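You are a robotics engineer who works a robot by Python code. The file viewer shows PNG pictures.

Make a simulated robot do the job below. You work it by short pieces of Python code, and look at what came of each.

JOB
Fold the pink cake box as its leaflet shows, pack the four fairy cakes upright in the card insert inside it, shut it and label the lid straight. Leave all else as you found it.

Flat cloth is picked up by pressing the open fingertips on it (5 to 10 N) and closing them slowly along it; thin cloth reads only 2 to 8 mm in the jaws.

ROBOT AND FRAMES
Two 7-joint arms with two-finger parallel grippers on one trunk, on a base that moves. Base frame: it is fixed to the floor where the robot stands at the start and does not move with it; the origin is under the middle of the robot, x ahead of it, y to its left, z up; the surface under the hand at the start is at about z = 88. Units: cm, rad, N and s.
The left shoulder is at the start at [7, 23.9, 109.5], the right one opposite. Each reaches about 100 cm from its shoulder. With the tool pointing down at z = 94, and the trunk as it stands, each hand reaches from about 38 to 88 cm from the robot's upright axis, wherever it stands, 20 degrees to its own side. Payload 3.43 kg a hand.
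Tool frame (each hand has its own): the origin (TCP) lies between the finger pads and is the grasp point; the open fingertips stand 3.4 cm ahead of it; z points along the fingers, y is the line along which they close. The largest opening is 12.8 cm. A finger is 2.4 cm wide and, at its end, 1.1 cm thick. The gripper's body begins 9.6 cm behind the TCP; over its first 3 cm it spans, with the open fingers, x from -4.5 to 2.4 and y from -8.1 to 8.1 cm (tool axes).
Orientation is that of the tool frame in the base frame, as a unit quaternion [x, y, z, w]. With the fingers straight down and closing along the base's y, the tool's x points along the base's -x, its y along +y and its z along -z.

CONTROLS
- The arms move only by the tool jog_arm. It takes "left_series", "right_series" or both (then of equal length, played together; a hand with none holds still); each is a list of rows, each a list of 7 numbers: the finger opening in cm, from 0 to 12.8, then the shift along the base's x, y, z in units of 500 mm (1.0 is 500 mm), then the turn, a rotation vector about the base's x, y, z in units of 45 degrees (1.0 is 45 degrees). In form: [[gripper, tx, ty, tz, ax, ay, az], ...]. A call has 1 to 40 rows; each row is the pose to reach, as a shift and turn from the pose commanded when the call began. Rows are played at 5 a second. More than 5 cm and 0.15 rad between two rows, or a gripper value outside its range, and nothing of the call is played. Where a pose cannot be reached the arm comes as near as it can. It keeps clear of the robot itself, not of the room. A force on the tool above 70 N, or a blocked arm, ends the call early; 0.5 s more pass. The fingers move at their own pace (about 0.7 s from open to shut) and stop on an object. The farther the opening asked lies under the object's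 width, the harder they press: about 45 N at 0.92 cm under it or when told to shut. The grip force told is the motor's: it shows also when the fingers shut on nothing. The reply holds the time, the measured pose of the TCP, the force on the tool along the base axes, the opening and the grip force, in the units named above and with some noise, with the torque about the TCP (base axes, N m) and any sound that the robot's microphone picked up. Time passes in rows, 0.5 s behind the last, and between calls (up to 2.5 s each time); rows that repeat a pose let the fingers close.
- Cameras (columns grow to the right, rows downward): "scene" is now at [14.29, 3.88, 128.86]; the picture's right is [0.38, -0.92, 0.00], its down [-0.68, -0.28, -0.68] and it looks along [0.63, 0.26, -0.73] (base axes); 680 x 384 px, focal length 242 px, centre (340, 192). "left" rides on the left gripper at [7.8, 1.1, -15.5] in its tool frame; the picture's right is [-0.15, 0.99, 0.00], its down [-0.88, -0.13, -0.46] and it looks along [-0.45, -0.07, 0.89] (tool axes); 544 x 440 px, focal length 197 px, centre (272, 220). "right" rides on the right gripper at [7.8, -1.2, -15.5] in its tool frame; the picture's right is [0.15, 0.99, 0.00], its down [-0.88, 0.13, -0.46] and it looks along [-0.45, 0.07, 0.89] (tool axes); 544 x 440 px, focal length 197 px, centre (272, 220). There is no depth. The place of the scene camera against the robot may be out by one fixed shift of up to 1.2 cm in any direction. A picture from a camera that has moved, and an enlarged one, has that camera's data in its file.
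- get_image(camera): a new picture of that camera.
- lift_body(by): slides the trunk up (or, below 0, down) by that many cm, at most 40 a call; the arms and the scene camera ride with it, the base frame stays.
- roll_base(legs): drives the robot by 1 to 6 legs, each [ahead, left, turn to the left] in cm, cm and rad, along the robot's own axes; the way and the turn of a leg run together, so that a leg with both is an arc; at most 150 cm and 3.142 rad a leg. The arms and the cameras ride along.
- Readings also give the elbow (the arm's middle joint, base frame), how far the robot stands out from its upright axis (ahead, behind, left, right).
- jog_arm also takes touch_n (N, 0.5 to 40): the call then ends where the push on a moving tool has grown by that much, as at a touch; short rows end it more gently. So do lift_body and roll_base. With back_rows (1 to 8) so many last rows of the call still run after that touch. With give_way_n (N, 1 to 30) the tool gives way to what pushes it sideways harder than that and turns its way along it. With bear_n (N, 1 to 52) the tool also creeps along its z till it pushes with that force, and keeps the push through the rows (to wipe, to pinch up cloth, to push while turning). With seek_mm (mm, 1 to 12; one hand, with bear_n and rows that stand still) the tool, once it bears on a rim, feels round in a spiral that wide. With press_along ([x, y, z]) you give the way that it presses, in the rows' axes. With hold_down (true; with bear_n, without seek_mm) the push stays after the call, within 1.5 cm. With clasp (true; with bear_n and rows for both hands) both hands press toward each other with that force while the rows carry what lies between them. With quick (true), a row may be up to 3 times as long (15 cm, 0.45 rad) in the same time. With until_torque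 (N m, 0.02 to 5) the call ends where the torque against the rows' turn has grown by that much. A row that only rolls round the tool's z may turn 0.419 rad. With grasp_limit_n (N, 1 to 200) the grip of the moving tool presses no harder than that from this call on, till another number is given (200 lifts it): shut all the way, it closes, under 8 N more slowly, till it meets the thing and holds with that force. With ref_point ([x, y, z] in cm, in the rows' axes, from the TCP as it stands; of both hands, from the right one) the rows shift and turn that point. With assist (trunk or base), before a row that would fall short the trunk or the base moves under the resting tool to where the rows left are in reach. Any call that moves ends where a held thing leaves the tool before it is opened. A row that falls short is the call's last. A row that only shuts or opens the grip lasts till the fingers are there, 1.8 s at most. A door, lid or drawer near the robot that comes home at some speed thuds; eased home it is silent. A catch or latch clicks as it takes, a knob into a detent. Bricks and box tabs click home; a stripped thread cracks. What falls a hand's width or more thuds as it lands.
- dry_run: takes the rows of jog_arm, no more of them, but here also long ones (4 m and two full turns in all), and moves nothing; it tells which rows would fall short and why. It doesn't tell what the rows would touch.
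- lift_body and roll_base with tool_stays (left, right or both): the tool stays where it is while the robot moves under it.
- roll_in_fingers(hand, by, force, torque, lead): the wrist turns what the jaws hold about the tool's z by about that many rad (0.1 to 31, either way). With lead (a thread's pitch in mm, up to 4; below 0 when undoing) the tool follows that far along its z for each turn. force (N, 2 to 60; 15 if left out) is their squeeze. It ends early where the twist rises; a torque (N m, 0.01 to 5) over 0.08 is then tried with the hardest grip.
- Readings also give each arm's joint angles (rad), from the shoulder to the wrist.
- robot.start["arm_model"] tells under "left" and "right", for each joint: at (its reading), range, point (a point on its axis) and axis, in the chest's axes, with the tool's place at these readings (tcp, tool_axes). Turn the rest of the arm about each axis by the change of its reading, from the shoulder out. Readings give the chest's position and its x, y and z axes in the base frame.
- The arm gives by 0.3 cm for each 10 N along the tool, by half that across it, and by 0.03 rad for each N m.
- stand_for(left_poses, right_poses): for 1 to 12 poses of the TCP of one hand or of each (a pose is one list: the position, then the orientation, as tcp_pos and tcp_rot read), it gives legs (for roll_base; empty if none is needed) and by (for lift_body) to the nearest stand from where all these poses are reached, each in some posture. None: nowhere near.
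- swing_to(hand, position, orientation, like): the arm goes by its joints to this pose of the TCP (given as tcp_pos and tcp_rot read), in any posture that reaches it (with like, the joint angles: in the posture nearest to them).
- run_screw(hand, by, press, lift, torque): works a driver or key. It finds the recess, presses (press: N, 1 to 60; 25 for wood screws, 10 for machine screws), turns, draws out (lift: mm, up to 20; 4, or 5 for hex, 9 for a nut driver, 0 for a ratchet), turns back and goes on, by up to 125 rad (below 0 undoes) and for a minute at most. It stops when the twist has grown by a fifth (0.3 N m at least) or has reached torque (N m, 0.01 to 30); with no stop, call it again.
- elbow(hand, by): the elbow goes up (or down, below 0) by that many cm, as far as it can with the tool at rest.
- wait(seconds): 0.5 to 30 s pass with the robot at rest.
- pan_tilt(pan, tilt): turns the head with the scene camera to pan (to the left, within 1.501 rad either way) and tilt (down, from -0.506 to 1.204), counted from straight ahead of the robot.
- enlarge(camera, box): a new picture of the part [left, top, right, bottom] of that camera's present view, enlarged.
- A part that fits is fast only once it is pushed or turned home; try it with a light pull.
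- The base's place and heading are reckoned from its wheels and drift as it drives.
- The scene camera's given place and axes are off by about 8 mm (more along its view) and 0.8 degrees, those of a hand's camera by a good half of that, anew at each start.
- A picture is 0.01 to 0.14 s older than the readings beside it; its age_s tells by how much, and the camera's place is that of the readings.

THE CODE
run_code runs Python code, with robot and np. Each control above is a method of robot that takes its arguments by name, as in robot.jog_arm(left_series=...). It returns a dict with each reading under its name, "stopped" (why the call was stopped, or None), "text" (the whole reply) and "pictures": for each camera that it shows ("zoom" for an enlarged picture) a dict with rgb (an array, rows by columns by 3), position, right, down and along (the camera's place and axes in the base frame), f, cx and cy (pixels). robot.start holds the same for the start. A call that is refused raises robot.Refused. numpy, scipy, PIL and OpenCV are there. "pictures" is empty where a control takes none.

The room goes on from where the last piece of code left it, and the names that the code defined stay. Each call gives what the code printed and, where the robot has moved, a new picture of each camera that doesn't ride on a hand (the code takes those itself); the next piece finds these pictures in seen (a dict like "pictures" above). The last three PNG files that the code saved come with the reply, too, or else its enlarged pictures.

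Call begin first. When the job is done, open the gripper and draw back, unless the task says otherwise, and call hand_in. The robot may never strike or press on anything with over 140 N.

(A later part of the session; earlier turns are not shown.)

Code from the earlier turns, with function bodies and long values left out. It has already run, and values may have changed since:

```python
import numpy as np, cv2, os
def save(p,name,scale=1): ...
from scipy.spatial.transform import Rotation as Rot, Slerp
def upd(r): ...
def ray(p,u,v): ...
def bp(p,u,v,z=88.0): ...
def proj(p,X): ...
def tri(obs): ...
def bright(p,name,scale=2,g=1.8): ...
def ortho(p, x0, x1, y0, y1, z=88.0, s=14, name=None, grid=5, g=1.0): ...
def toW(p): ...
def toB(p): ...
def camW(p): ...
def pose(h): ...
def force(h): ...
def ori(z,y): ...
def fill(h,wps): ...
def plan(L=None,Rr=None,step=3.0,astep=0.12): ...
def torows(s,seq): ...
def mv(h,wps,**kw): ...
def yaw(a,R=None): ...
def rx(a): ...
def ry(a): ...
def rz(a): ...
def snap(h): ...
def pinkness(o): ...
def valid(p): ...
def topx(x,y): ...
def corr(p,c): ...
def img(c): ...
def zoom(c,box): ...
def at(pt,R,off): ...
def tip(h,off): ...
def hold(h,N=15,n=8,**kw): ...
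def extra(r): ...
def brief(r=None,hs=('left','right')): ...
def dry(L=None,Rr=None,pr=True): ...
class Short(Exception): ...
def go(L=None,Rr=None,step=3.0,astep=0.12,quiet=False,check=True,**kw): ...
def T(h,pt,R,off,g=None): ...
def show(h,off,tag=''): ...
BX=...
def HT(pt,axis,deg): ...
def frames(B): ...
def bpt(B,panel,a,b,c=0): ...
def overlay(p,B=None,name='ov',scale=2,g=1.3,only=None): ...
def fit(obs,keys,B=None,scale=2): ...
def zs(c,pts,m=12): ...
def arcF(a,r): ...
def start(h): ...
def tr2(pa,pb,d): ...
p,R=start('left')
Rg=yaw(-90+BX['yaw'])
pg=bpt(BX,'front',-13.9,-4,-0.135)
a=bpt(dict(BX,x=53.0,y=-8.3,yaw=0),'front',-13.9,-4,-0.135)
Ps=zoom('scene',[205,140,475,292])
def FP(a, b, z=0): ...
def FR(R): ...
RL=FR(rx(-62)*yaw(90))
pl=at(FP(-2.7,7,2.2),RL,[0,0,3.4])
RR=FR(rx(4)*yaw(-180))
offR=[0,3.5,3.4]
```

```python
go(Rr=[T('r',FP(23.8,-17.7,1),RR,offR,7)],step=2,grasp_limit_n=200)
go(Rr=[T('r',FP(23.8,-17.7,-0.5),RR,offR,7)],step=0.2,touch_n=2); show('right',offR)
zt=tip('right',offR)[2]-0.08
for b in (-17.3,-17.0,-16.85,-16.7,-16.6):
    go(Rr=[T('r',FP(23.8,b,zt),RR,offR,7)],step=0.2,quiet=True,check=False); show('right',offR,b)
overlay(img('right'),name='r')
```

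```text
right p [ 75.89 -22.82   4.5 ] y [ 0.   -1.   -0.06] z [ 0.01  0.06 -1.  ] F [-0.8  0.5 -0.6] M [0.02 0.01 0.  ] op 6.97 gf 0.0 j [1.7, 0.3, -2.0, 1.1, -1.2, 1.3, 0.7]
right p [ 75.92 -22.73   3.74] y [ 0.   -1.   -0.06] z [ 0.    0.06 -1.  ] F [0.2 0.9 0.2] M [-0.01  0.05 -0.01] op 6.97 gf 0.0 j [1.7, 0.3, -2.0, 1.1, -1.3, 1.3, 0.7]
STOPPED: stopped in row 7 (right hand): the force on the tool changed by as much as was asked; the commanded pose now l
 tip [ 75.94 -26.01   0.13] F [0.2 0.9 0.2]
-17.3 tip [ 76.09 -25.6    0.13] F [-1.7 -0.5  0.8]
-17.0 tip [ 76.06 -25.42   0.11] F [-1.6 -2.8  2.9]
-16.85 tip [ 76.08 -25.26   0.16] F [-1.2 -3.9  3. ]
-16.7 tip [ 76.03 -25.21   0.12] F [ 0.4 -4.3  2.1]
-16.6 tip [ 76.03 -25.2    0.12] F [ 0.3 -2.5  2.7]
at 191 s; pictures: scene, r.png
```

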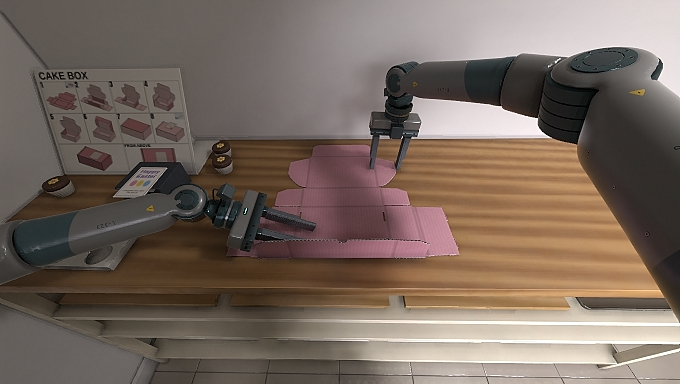

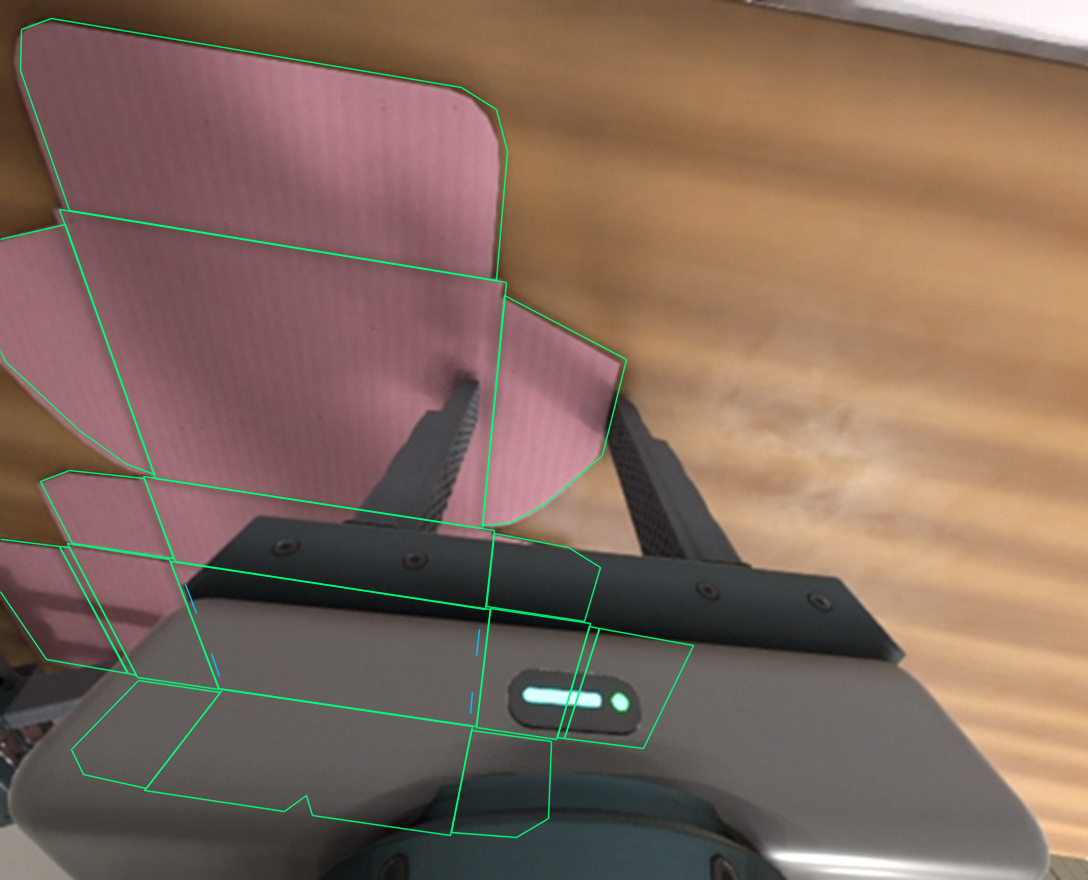

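```python
for b,z in [(-16.55,0.3),(-16.5,0.6),(-16.45,1.0),(-16.35,1.6),(-16.15,2.3)]:
    go(Rr=[T('r',FP(23.8,b,z),RR,offR,7)],step=0.2,quiet=True,check=False); show('right',offR,b)
overlay(img('right'),name='r'); overlay(zoom('scene',[270,125,430,215]),name='s')
```

```text
-16.55 tip [ 76.   -25.05   0.11] F [-1.1 -1.5 -1.1]
-16.5 tip [ 76.12 -24.83   0.39] F [-1.5 -2.4 -0.5]
-16.45 tip [ 76.14 -24.79   0.95] F [ 0.4 -0.3 -0.2]
-16.35 tip [ 76.07 -24.7    1.57] F [ 0.2 -0.7  0. ]
-16.15 tip [ 76.2  -24.63   2.11] F [-0.5  0.1  0.7]
at 196 s; pictures: scene, r.png, s.png
```

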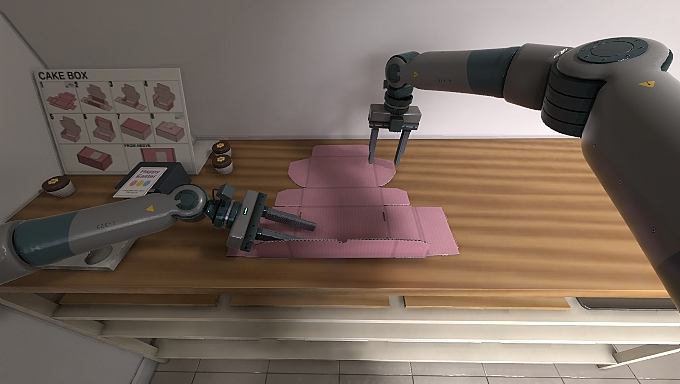

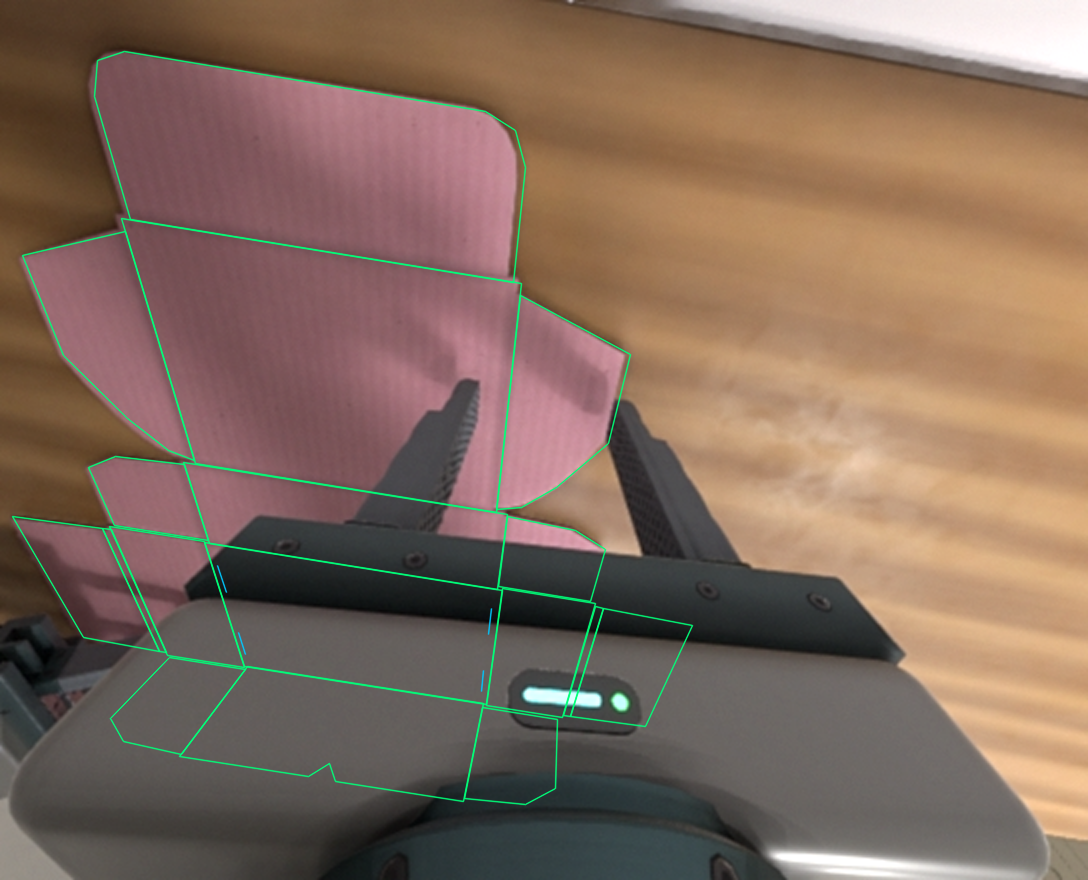

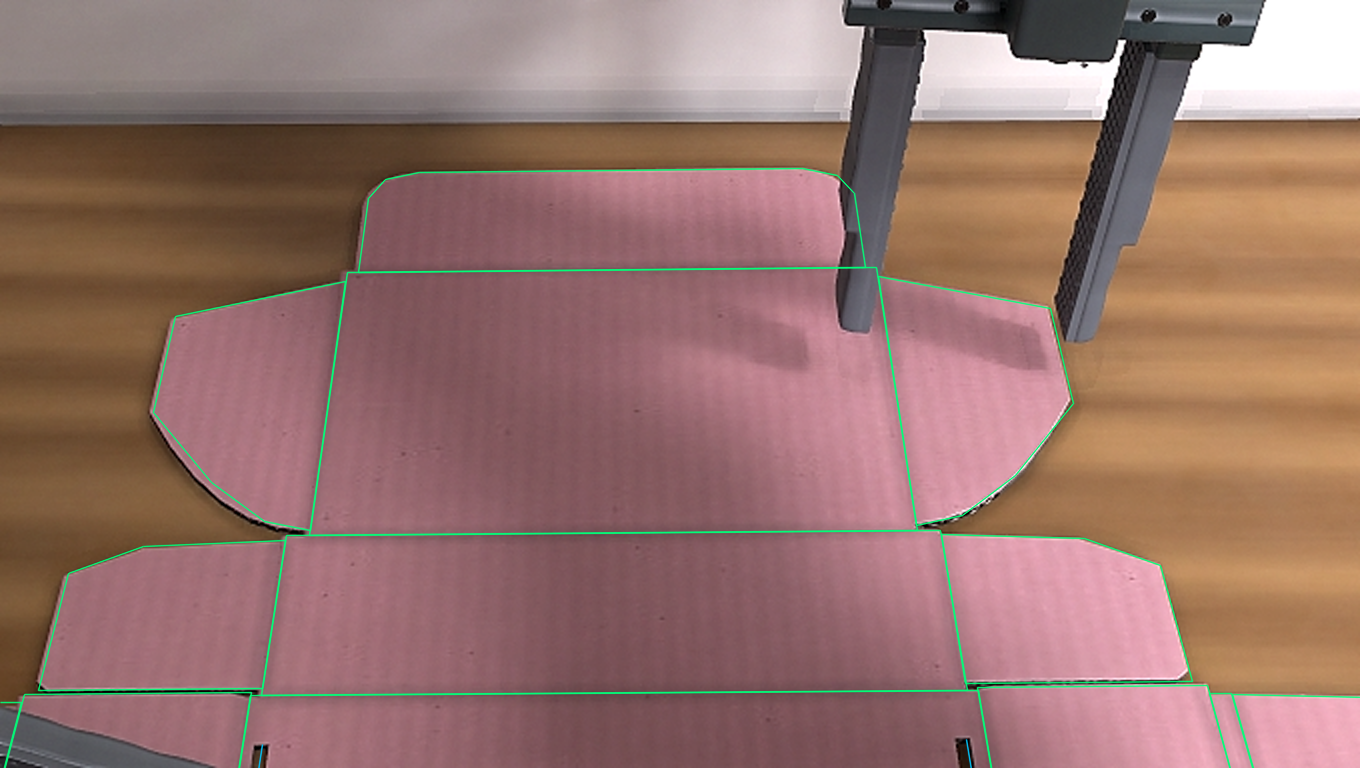

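```python
RR=FR(rx(2.2)*yaw(-180)); offR=[0,6.4,3.4]
go(Rr=[T('r',FP(23.8,-17.6,2),RR,offR,12.8)]*2+[T('r',FP(23.8,-17.6,0.6),RR,offR,12.8)],step=1,quiet=True)
go(Rr=[T('r',FP(23.8,-17.6,-0.5),RR,offR,12.8)],step=0.15,touch_n=2); show('right',offR)
zt=tip('right',offR)[2]-0.08
go(Rr=[T('r',FP(23.8,b,zt+z),RR,offR,12.8) for b,z in [(-16.9,0),(-16.4,0),(-16.2,0.3),(-16.05,0.8),(-15.8,1.6),(-15.5,2.4)]],step=0.3); show('right',offR)
overlay(img('right'),name='r'); overlay(zoom('scene',[270,125,430,215]),name='s')
```

```text
right p [ 75.9  -19.42   3.67] y [ 0.01 -1.   -0.03] z [-0.    0.03 -1.  ] F [-0.5  1.   0.7] M [-0.02 -0.01  0.02] op 12.76 gf 0.1 j [1.7, 0.2, -2.0, 1.0, -1.3, 1.3, 0.7]
STOPPED: stopped in row 7 (right hand): the force on the tool changed by as much as was asked; the commanded pose now l
 tip [ 75.93 -25.69   0.05] F [-0.5  1.   0.7]
right p [ 76.12 -17.76   5.94] y [ 0.01 -1.   -0.04] z [ 0.    0.04 -1.  ] F [ 3.2 -6.4  0.2] M [-0.23 -0.12  0.26] op 12.8 gf 2.0 j [1.7, 0.2, -1.9, 1.0, -1.3, 1.3, 0.7]
 tip [ 76.17 -24.03   2.31] F [ 3.2 -6.4  0.2]
at 203 s; pictures: scene, r.png, s.png
```

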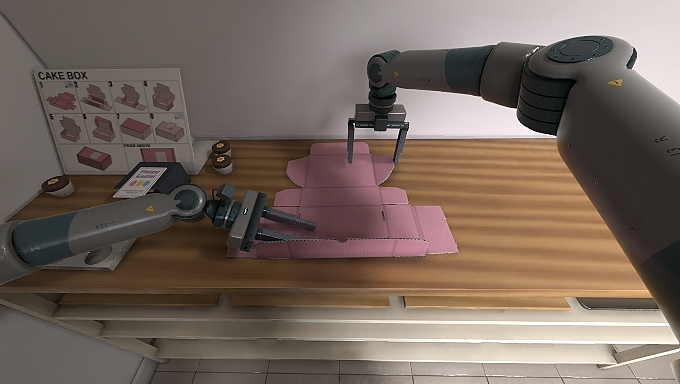

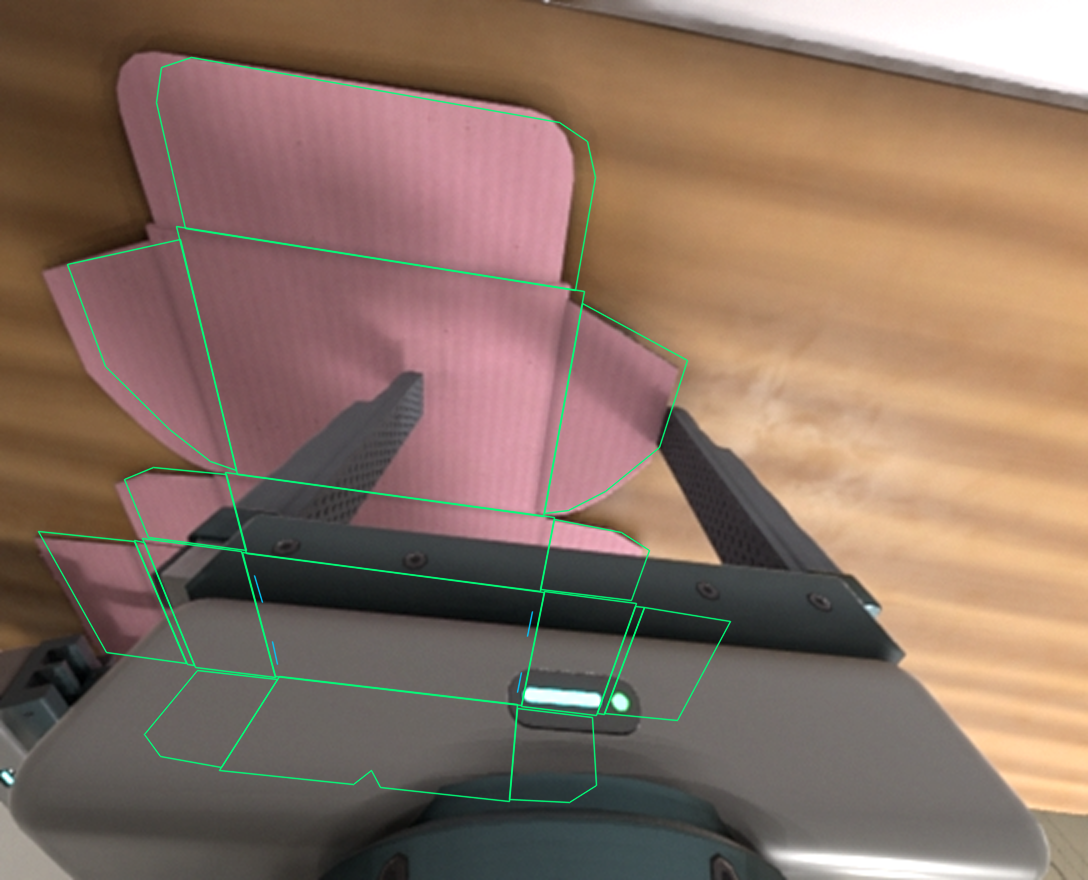

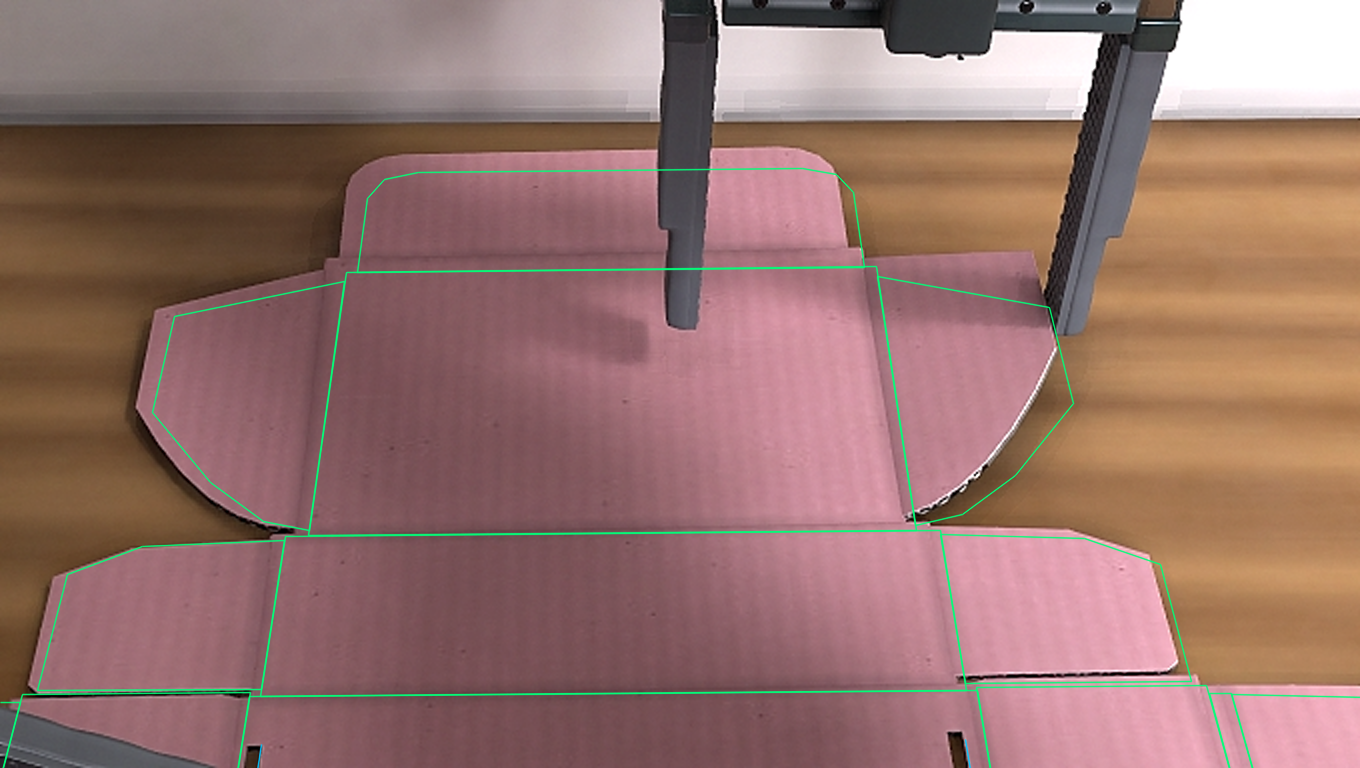

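```python
def RT(t): return FR(rx(t)*yaw(-180))
go(Rr=[T('r',FP(23.8,b,z),RT(t),offR,12.8) for b,z,t in [(-15.25,3.2,12),(-14.9,3.9,28),(-14.6,4.3,45),(-14.3,4.4,58)]],step=0.6,astep=0.07); show('right',offR)
go(Rr=[T('r',FP(23.8,b,z),RT(t),offR,12.8) for b,z,t in [(-11.5,3.0,62)]],step=0.6); show('right',offR)
overlay(img('right'),name='r'); overlay(zoom('scene',[270,115,450,217]),name='s')
```

```text
right p [ 76.02 -22.22  11.67] y [ 0.   -0.53 -0.85] z [-0.    0.85 -0.53] F [-0.5 -2.2 -0.9] M [-0.09  0.03  0.03] op 12.78 gf 1.7 j [1.4, 0.6, -1.4, 1.0, -0.7, 1.2, 0.2]
 tip [ 76.03 -22.74   4.44] F [-0.5 -2.2 -0.9]
right p [ 76.09 -19.85  10.16] y [ 0.   -0.47 -0.88] z [-0.    0.88 -0.47] F [ 0.3 -0.2 -1.8] M [-0.06  0.01  0.02] op 12.78 gf 1.1 j [1.3, 0.5, -1.4, 1.0, -0.7, 1.2, 0.2]
 tip [ 76.1  -19.84   2.91] F [ 0.3 -0.2 -1.8]
at 208 s; pictures: scene, r.png, s.png
```

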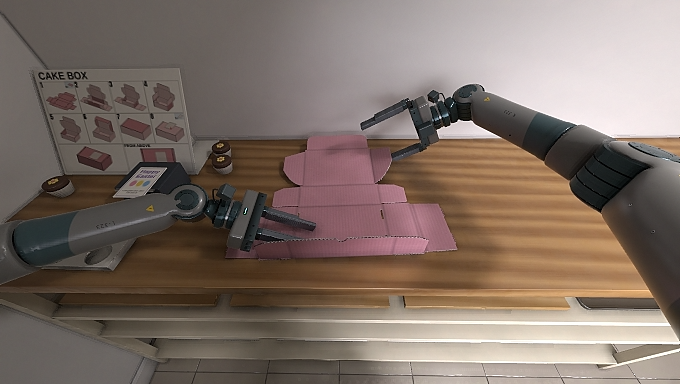

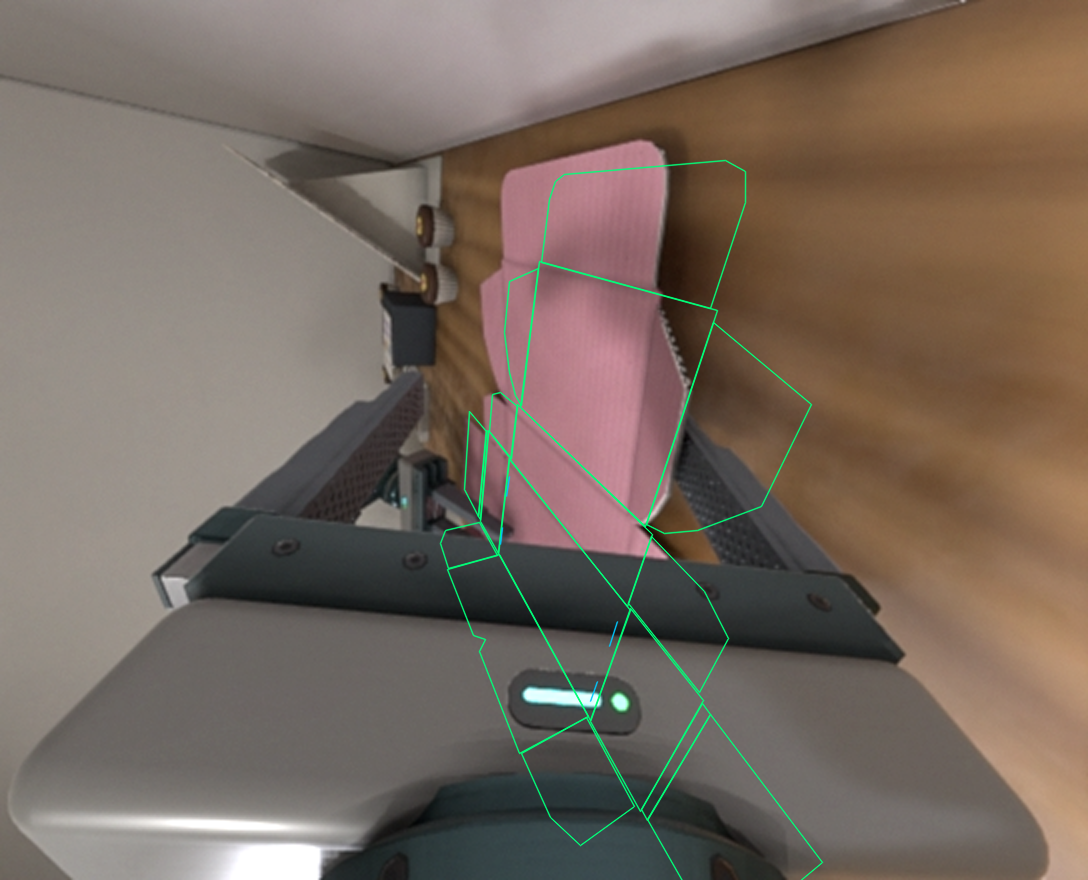

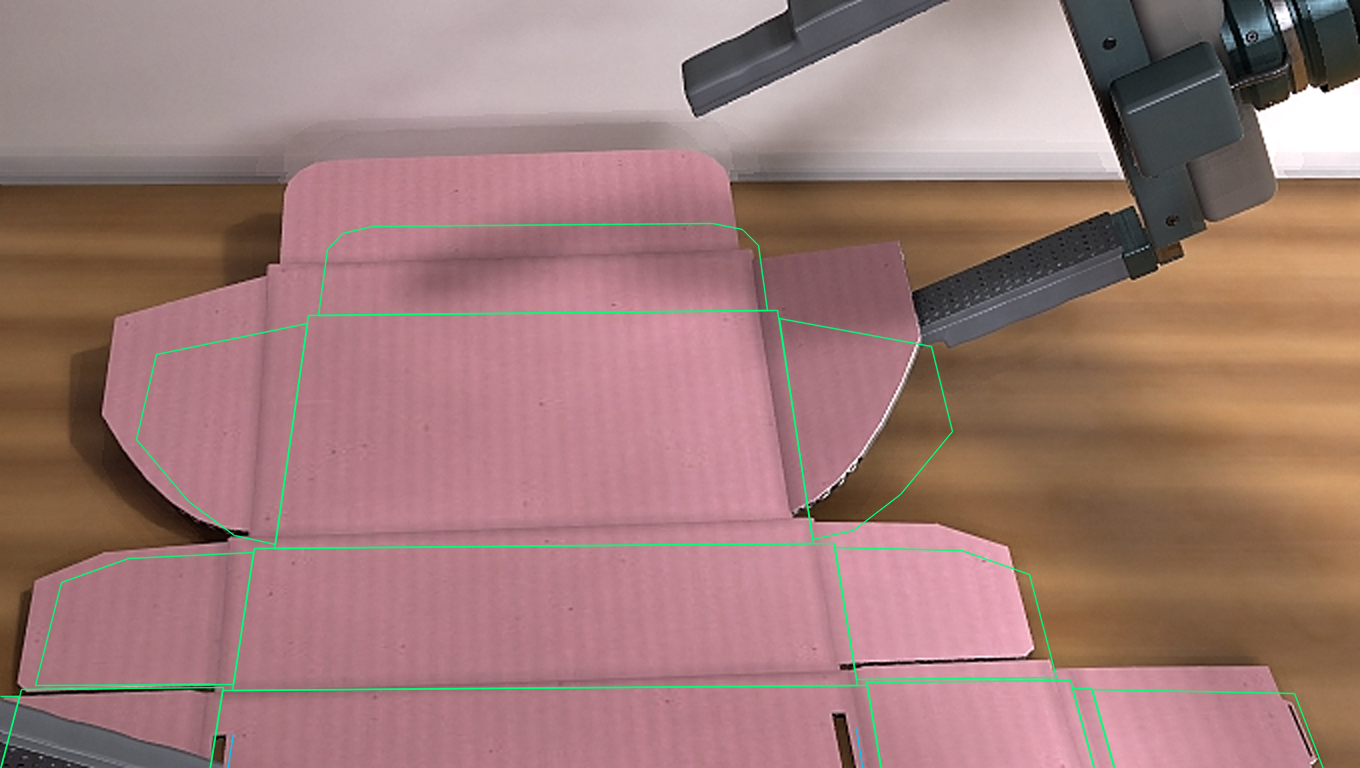

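```python
Ps=zoom('scene',[270,115,450,217]); Pr=img('right')
fit([(Ps,('floor',7.12,-26.7,0),(1269,667)),(Ps,('floor',7.8,-18.9,0),(1052,661)),(Ps,('floor',5.55,-10.95,0),(838,714)),(Ps,('floor',5.55,10.95,0),(219,736)),
(Ps,('lid',29.8,10.45,0),(267,265)),(Ps,('lid',29.8,-10.45,0),(752,250)),(Ps,('wr',27.1,-16.85,0),(901,241)),(Ps,('wl',27.1,16.85,0),(116,318)),(Ps,('ebr',13.2,-18.45,0),(1008,547)),(Ps,('ebl',13.2,18.45,0),(35,581)),
(Pr,('wr',27.1,-16.85,0),(690,385)),(Pr,('wr',21.5,-16.85,0),(667,492)),(Pr,('lid',29.8,-10.45,0),(660,292))],['x','y','yaw','back','lid','wr'])
overlay(Pr,name='r'); overlay(Ps,name='s')
```

```text
{'x': 52.47, 'y': -8.05, 'yaw': 2.33, 'back': 5.62, 'lid': 2.78, 'wr': 28.87} res [-1. -1. -4. -1.  2.  1.  1.  2.  2.  1. -2.  1. -2. -4. -1. -2. -2. -0.
  1. -0.  1.  2.  3.  4.  2.  0.]
at 208 s; pictures: r.png, s.png
```

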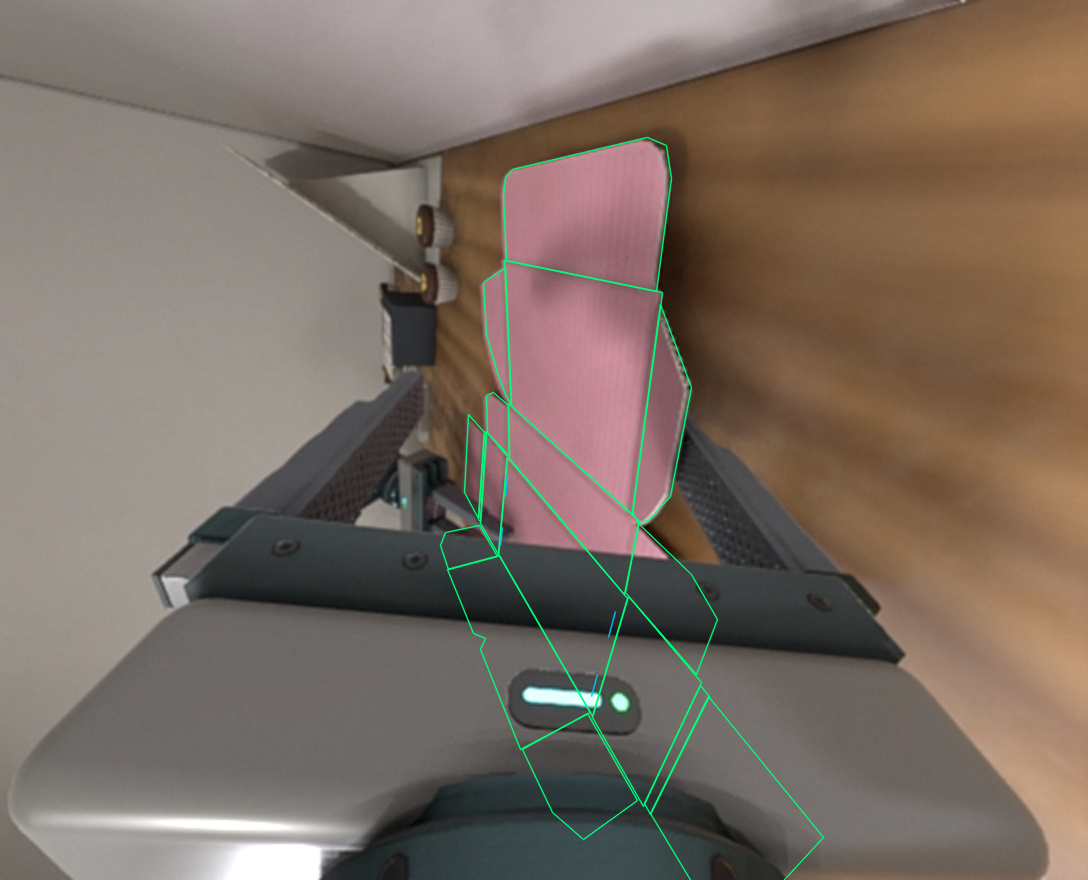

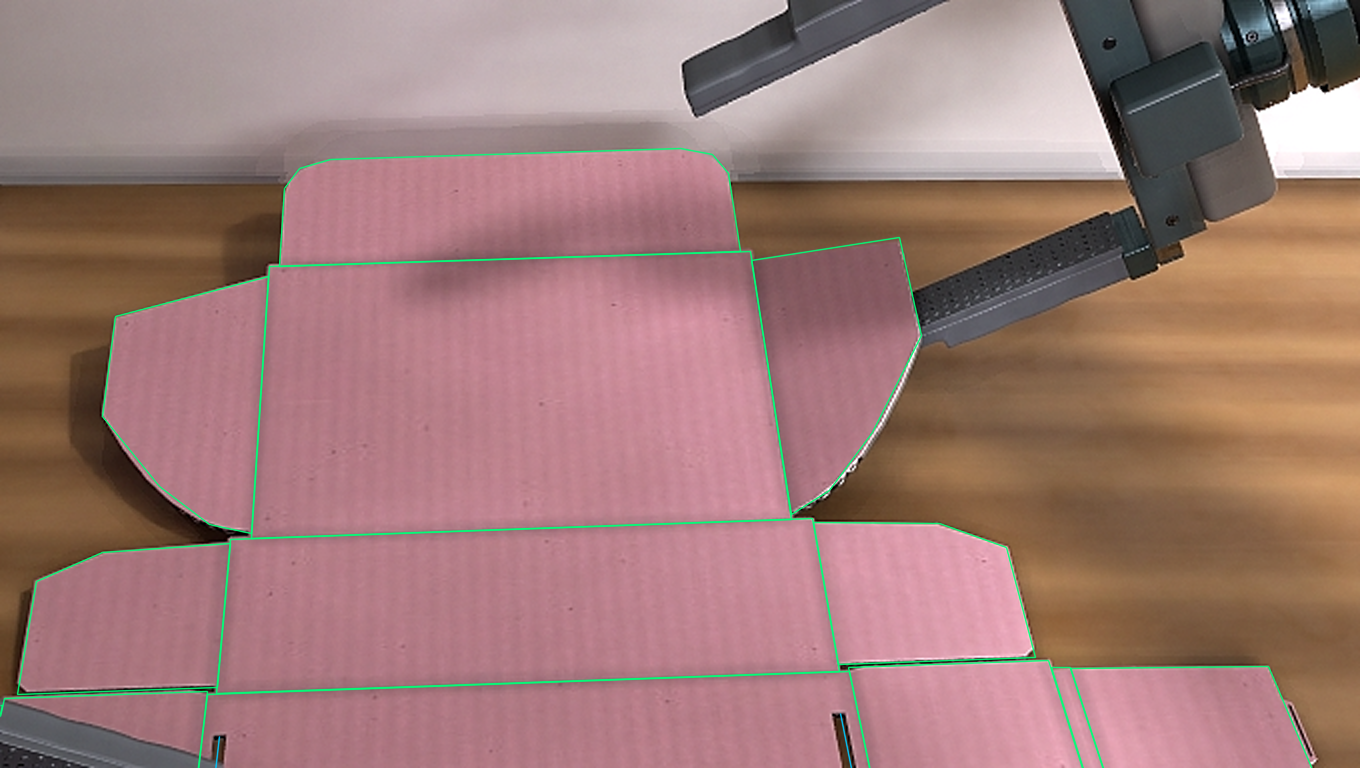

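```python
def onpanel(B,panel,pt,Rl,off,g):
    M=frames(B)[panel];R=Rot.from_matrix(M[:3,:3])*Rl
    return (at((M@np.r_[pt,1])[:3],R,off),R,g)
Rl=ori([0,1,0],[0,0,-1])
M=frames(BX)['wr'];loc=(np.linalg.inv(M)@np.r_[tip('right',offR),1])[:3];print(loc)
pt=[loc[0],-12.6,-0.27]
B=dict(BX,back=14,lid=0,wr=22)
go(Rr=[onpanel(B,'wr',pt,Rl,offR,12.8)],step=0.6,astep=0.05)
go(Rr=[onpanel(B,'wr',pt,Rl,[0,g/2,3.4],g) for g in np.linspace(12,1,12)]+[onpanel(B,'wr',pt,Rl,[0,0.14,3.4],0)]*4,grasp_limit_n=20)
pt=[loc[0],-12.6,-0.135]
for bk,w in [(25,15),(40,8),(60,5)]:
    b0,w0=B['back'],B['wr']
    go(Rr=[onpanel(dict(B,back=b0+(bk-b0)*t,wr=w0+(w-w0)*t),'wr',pt,Rl,[0,0,3.4],0) for t in np.linspace(0,1,9)[1:]],step=1)
    B.update(back=bk,wr=w)
BX.update(B)
overlay(img('right'),name='r'); overlay(zoom('scene',[220,100,500,258]),name='s')
```

```text
[ 23.36308154 -12.79660195  -0.48744247]
right p [ 74.04 -20.68  11.67] y [ 0.24 -0.36 -0.9 ] z [ 0.06  0.93 -0.36] F [ 1.1 -0.6 -1.1] M [-0.07 -0.09 -0.01] op 12.78 gf 1.1 j [1.2, 0.6, -1.3, 1.2, -0.7, 1.1, -0.0]
right p [ 75.53 -22.96   5.96] y [ 0.23 -0.36 -0.9 ] z [ 0.05  0.93 -0.36] F [ 0.2 -1.  -1.4] M [-0.05  0.06 -0.05] op 4.92 gf 1.2 j [1.2, 0.6, -1.3, 1.0, -0.7, 1.1, -0.2]
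right p [ 74.58 -23.38   8.01] y [ 0.42 -0.24 -0.87] z [ 0.07  0.97 -0.23] F [ 4.5 -3.9  0.5] M [-0.28 -0.32  0.14] op 0.22 gf 24.8 j [1.1, 0.6, -1.2, 1.1, -0.6, 1.1, -0.4]
right p [ 72.54 -23.52  10.79] y [ 0.65 -0.12 -0.75] z [ 0.06  0.99 -0.11] F [ 3.6 -2.  -1.7] M [-0.3  -0.32 -0.09] op 0.2 gf 24.3 j [1.0, 0.7, -1.0, 1.1, -0.6, 1.1, -0.7]
right p [ 68.38 -23.82  14.09] y [ 0.87 -0.06 -0.49] z [ 0.04  1.   -0.05] F [ 2.9 -2.2 -2.8] M [-0.34 -0.24 -0.16] op 0.2 gf 23.7 j [1.0, 0.7, -0.9, 1.3, -0.6, 1.1, -0.9]
at 221 s; pictures: scene, r.png, s.png
```

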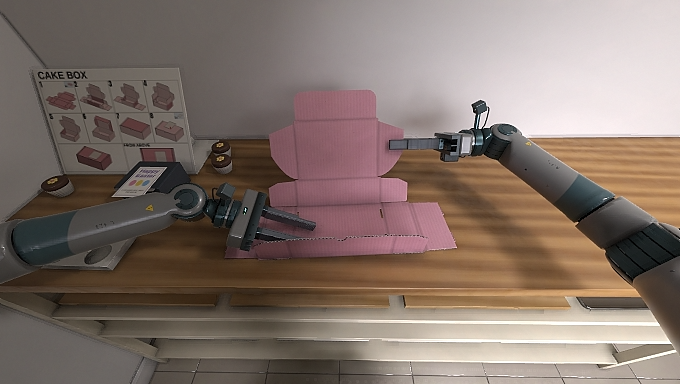

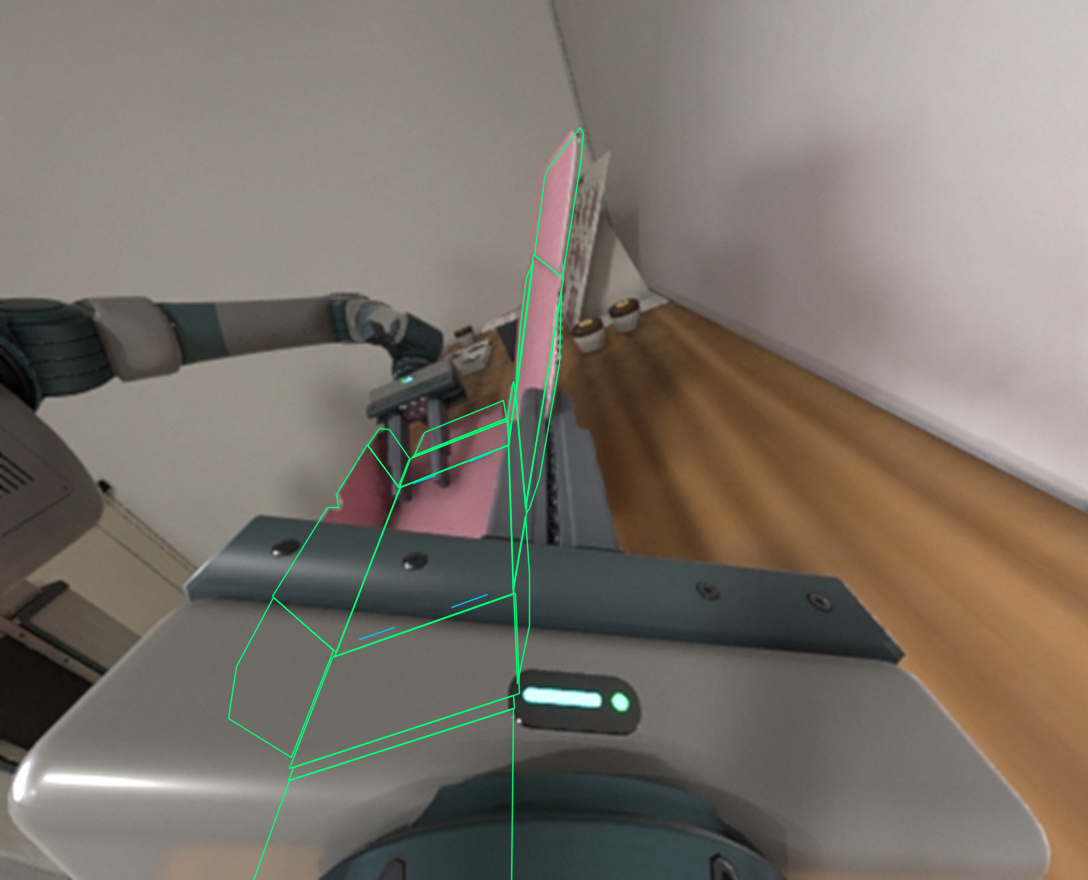

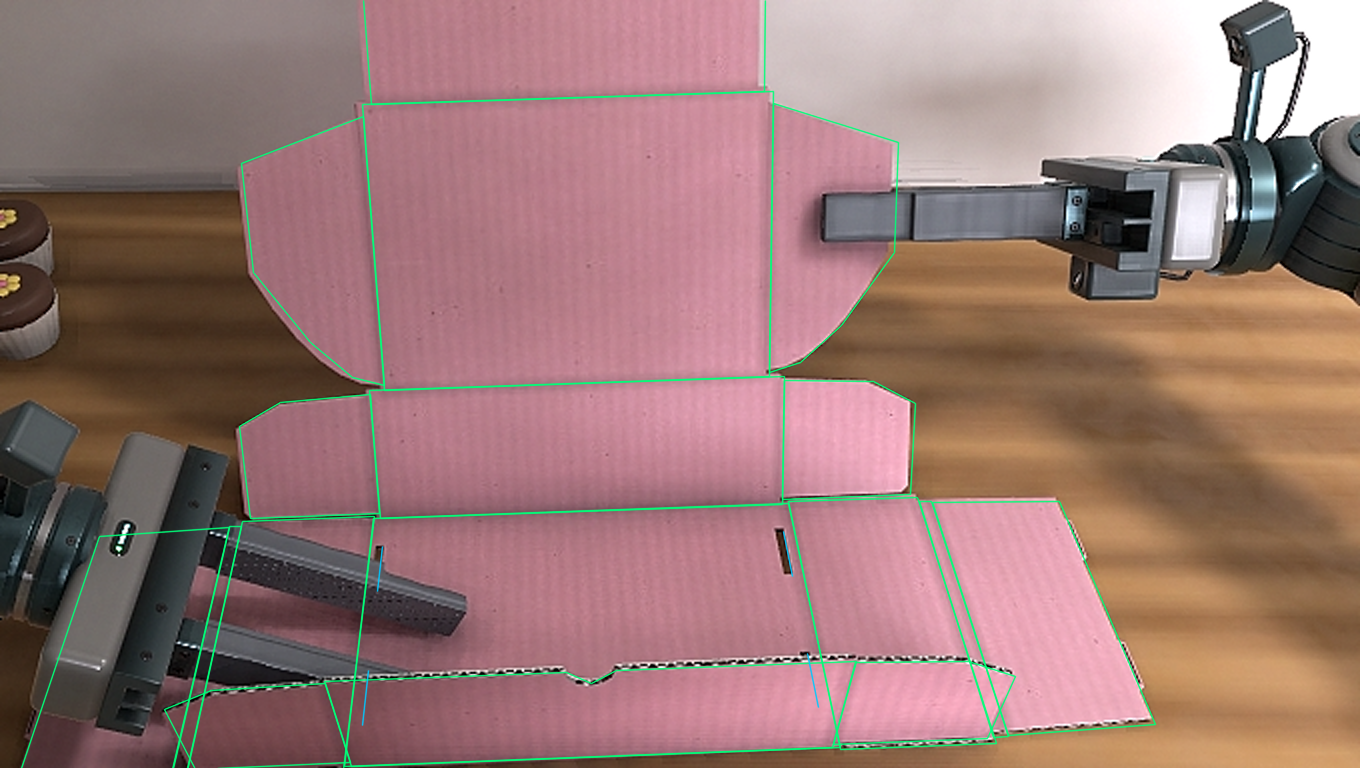

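```python
def swing(h,B,panel,pt,Rl,off,g,n=8,step=1,quiet=False,**to):
    b0={k:B[k] for k in to}
    mv(h,[onpanel(dict(B,**{k:b0[k]+(to[k]-b0[k])*t for k in to}),panel,pt,Rl,off,g) for t in np.linspace(0,1,n+1)[1:]],step=step,quiet=quiet)
    B.update(to)
for bk in (85,105,118):
    swing('right',B,'wr',pt,Rl,[0,0,3.4],0,back=bk,wr=3)
BX.update(B)
overlay(img('right'),name='r'); overlay(zoom('scene',[220,120,500,278]),name='s')
```

```text
right p [ 62.08 -23.99  15.91] y [ 1.   -0.02 -0.08] z [ 0.02  1.   -0.01] F [ 2.  -3.7 -2.5] M [ 0.13 -0.18 -0.26] op 0.2 gf 24.3 j [0.8, 0.8, -0.8, 1.6, -0.6, 1.0, -1.3]
right p [ 56.76 -24.31  15.43] y [ 0.97 -0.03  0.26] z [0.02 1.   0.02] F [ 4.2 -3.9 -0.7] M [ 0.04 -0.11 -0.24] op 0.2 gf 23.6 j [0.6, 0.9, -0.7, 1.8, -0.7, 1.0, -1.6]
right p [ 53.41 -24.63  14.14] y [ 0.88 -0.02  0.47] z [0.01 1.   0.03] F [ 3.  -4.8 -1.8] M [ 0.16 -0.12 -0.09] op 0.2 gf 23.6 j [0.5, 0.9, -0.6, 1.8, -0.7, 1.0, -1.8]
at 227 s; pictures: scene, r.png, s.png
```

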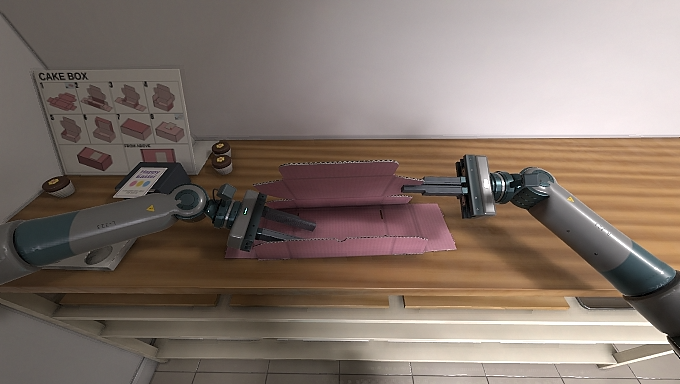

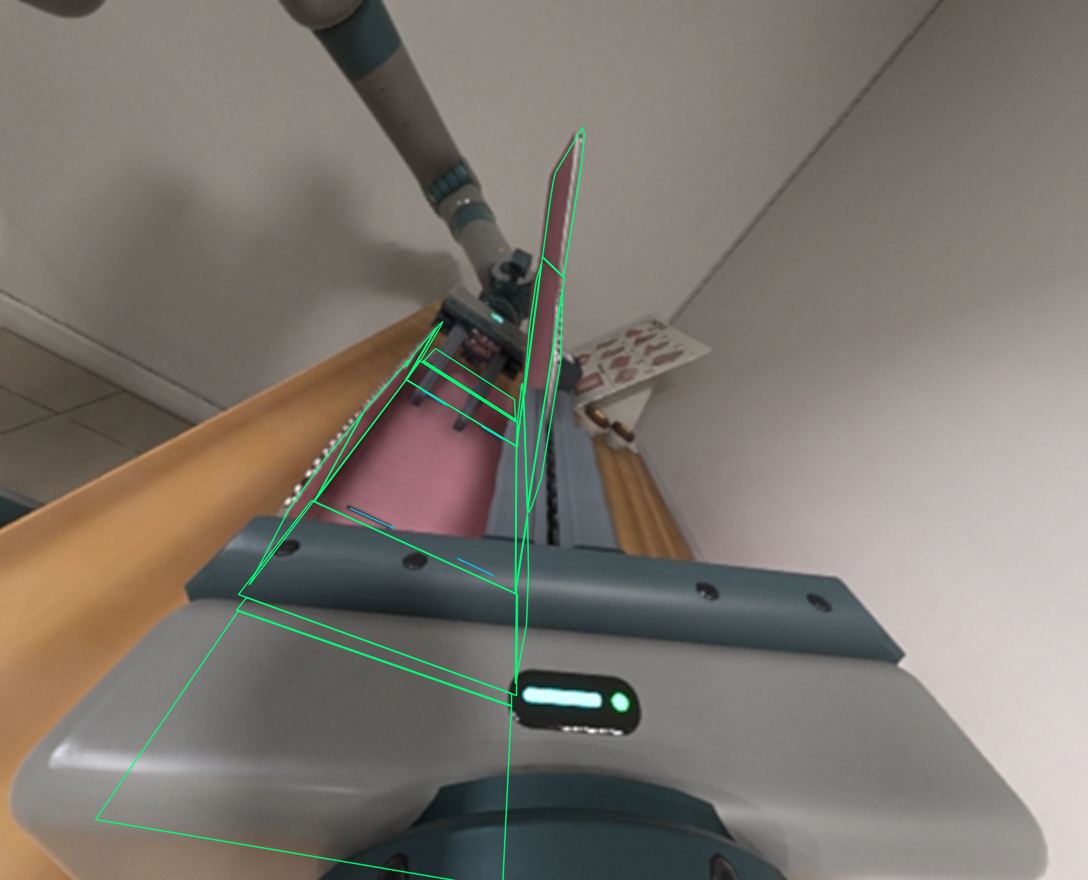

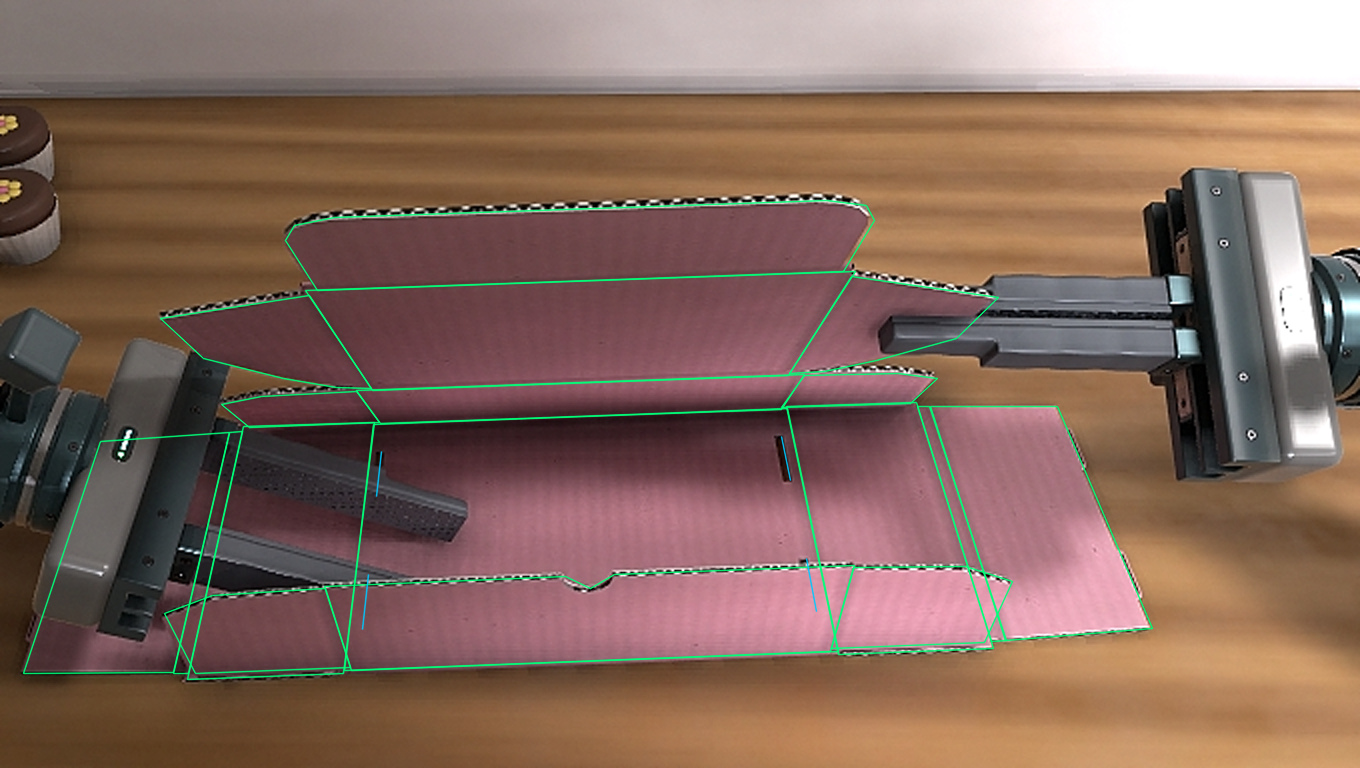

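```python
swing('right',B,'wr',pt,Rl,[0,0,3.4],0,n=5,back=130)
overlay(zoom('scene',[220,120,500,278]),B,name='s0')
upd(robot.wait(seconds=1.5))
swing('right',B,'wr',pt,Rl,[0,0,3.4],0,n=10,back=90,wr=0)
p,R=start('right')
go(Rr=[(p,R,4)]*2+[(p-R.apply([0,0,8]),R,4)],step=2)
BX.update(B)
overlay(img('right'),name='r'); overlay(zoom('scene',[180,60,540,265]),name='s')
```

```text
right p [ 50.49 -24.4   12.27] y [ 0.77 -0.02  0.64] z [0.   1.   0.03] F [  1.5 -11.    2.2] M [ 0.06 -0.2  -0.29] op 0.2 gf 23.9 j [0.4, 0.9, -0.5, 1.9, -0.7, 1.0, -2.0]
right p [ 60.71 -23.52  15.94] y [1.   0.05 0.  ] z [-0.05  1.    0.  ] F [ 1.7 -3.5 -0.1] M [-0.09 -0.19 -0.13] op 0.2 gf 23.9 j [0.8, 0.8, -0.8, 1.6, -0.6, 1.1, -1.4]
right p [ 61.06 -30.99  15.95] y [ 1.    0.06 -0.  ] z [-0.06  1.    0.01] F [ 0.4  0.1 -0.3] M [ 0.    0.   -0.03] op 4.02 gf 0.1 j [0.8, 0.8, -0.7, 1.5, -0.5, 1.3, -1.4]
at 238 s; pictures: scene, s0.png, r.png, s.png
```

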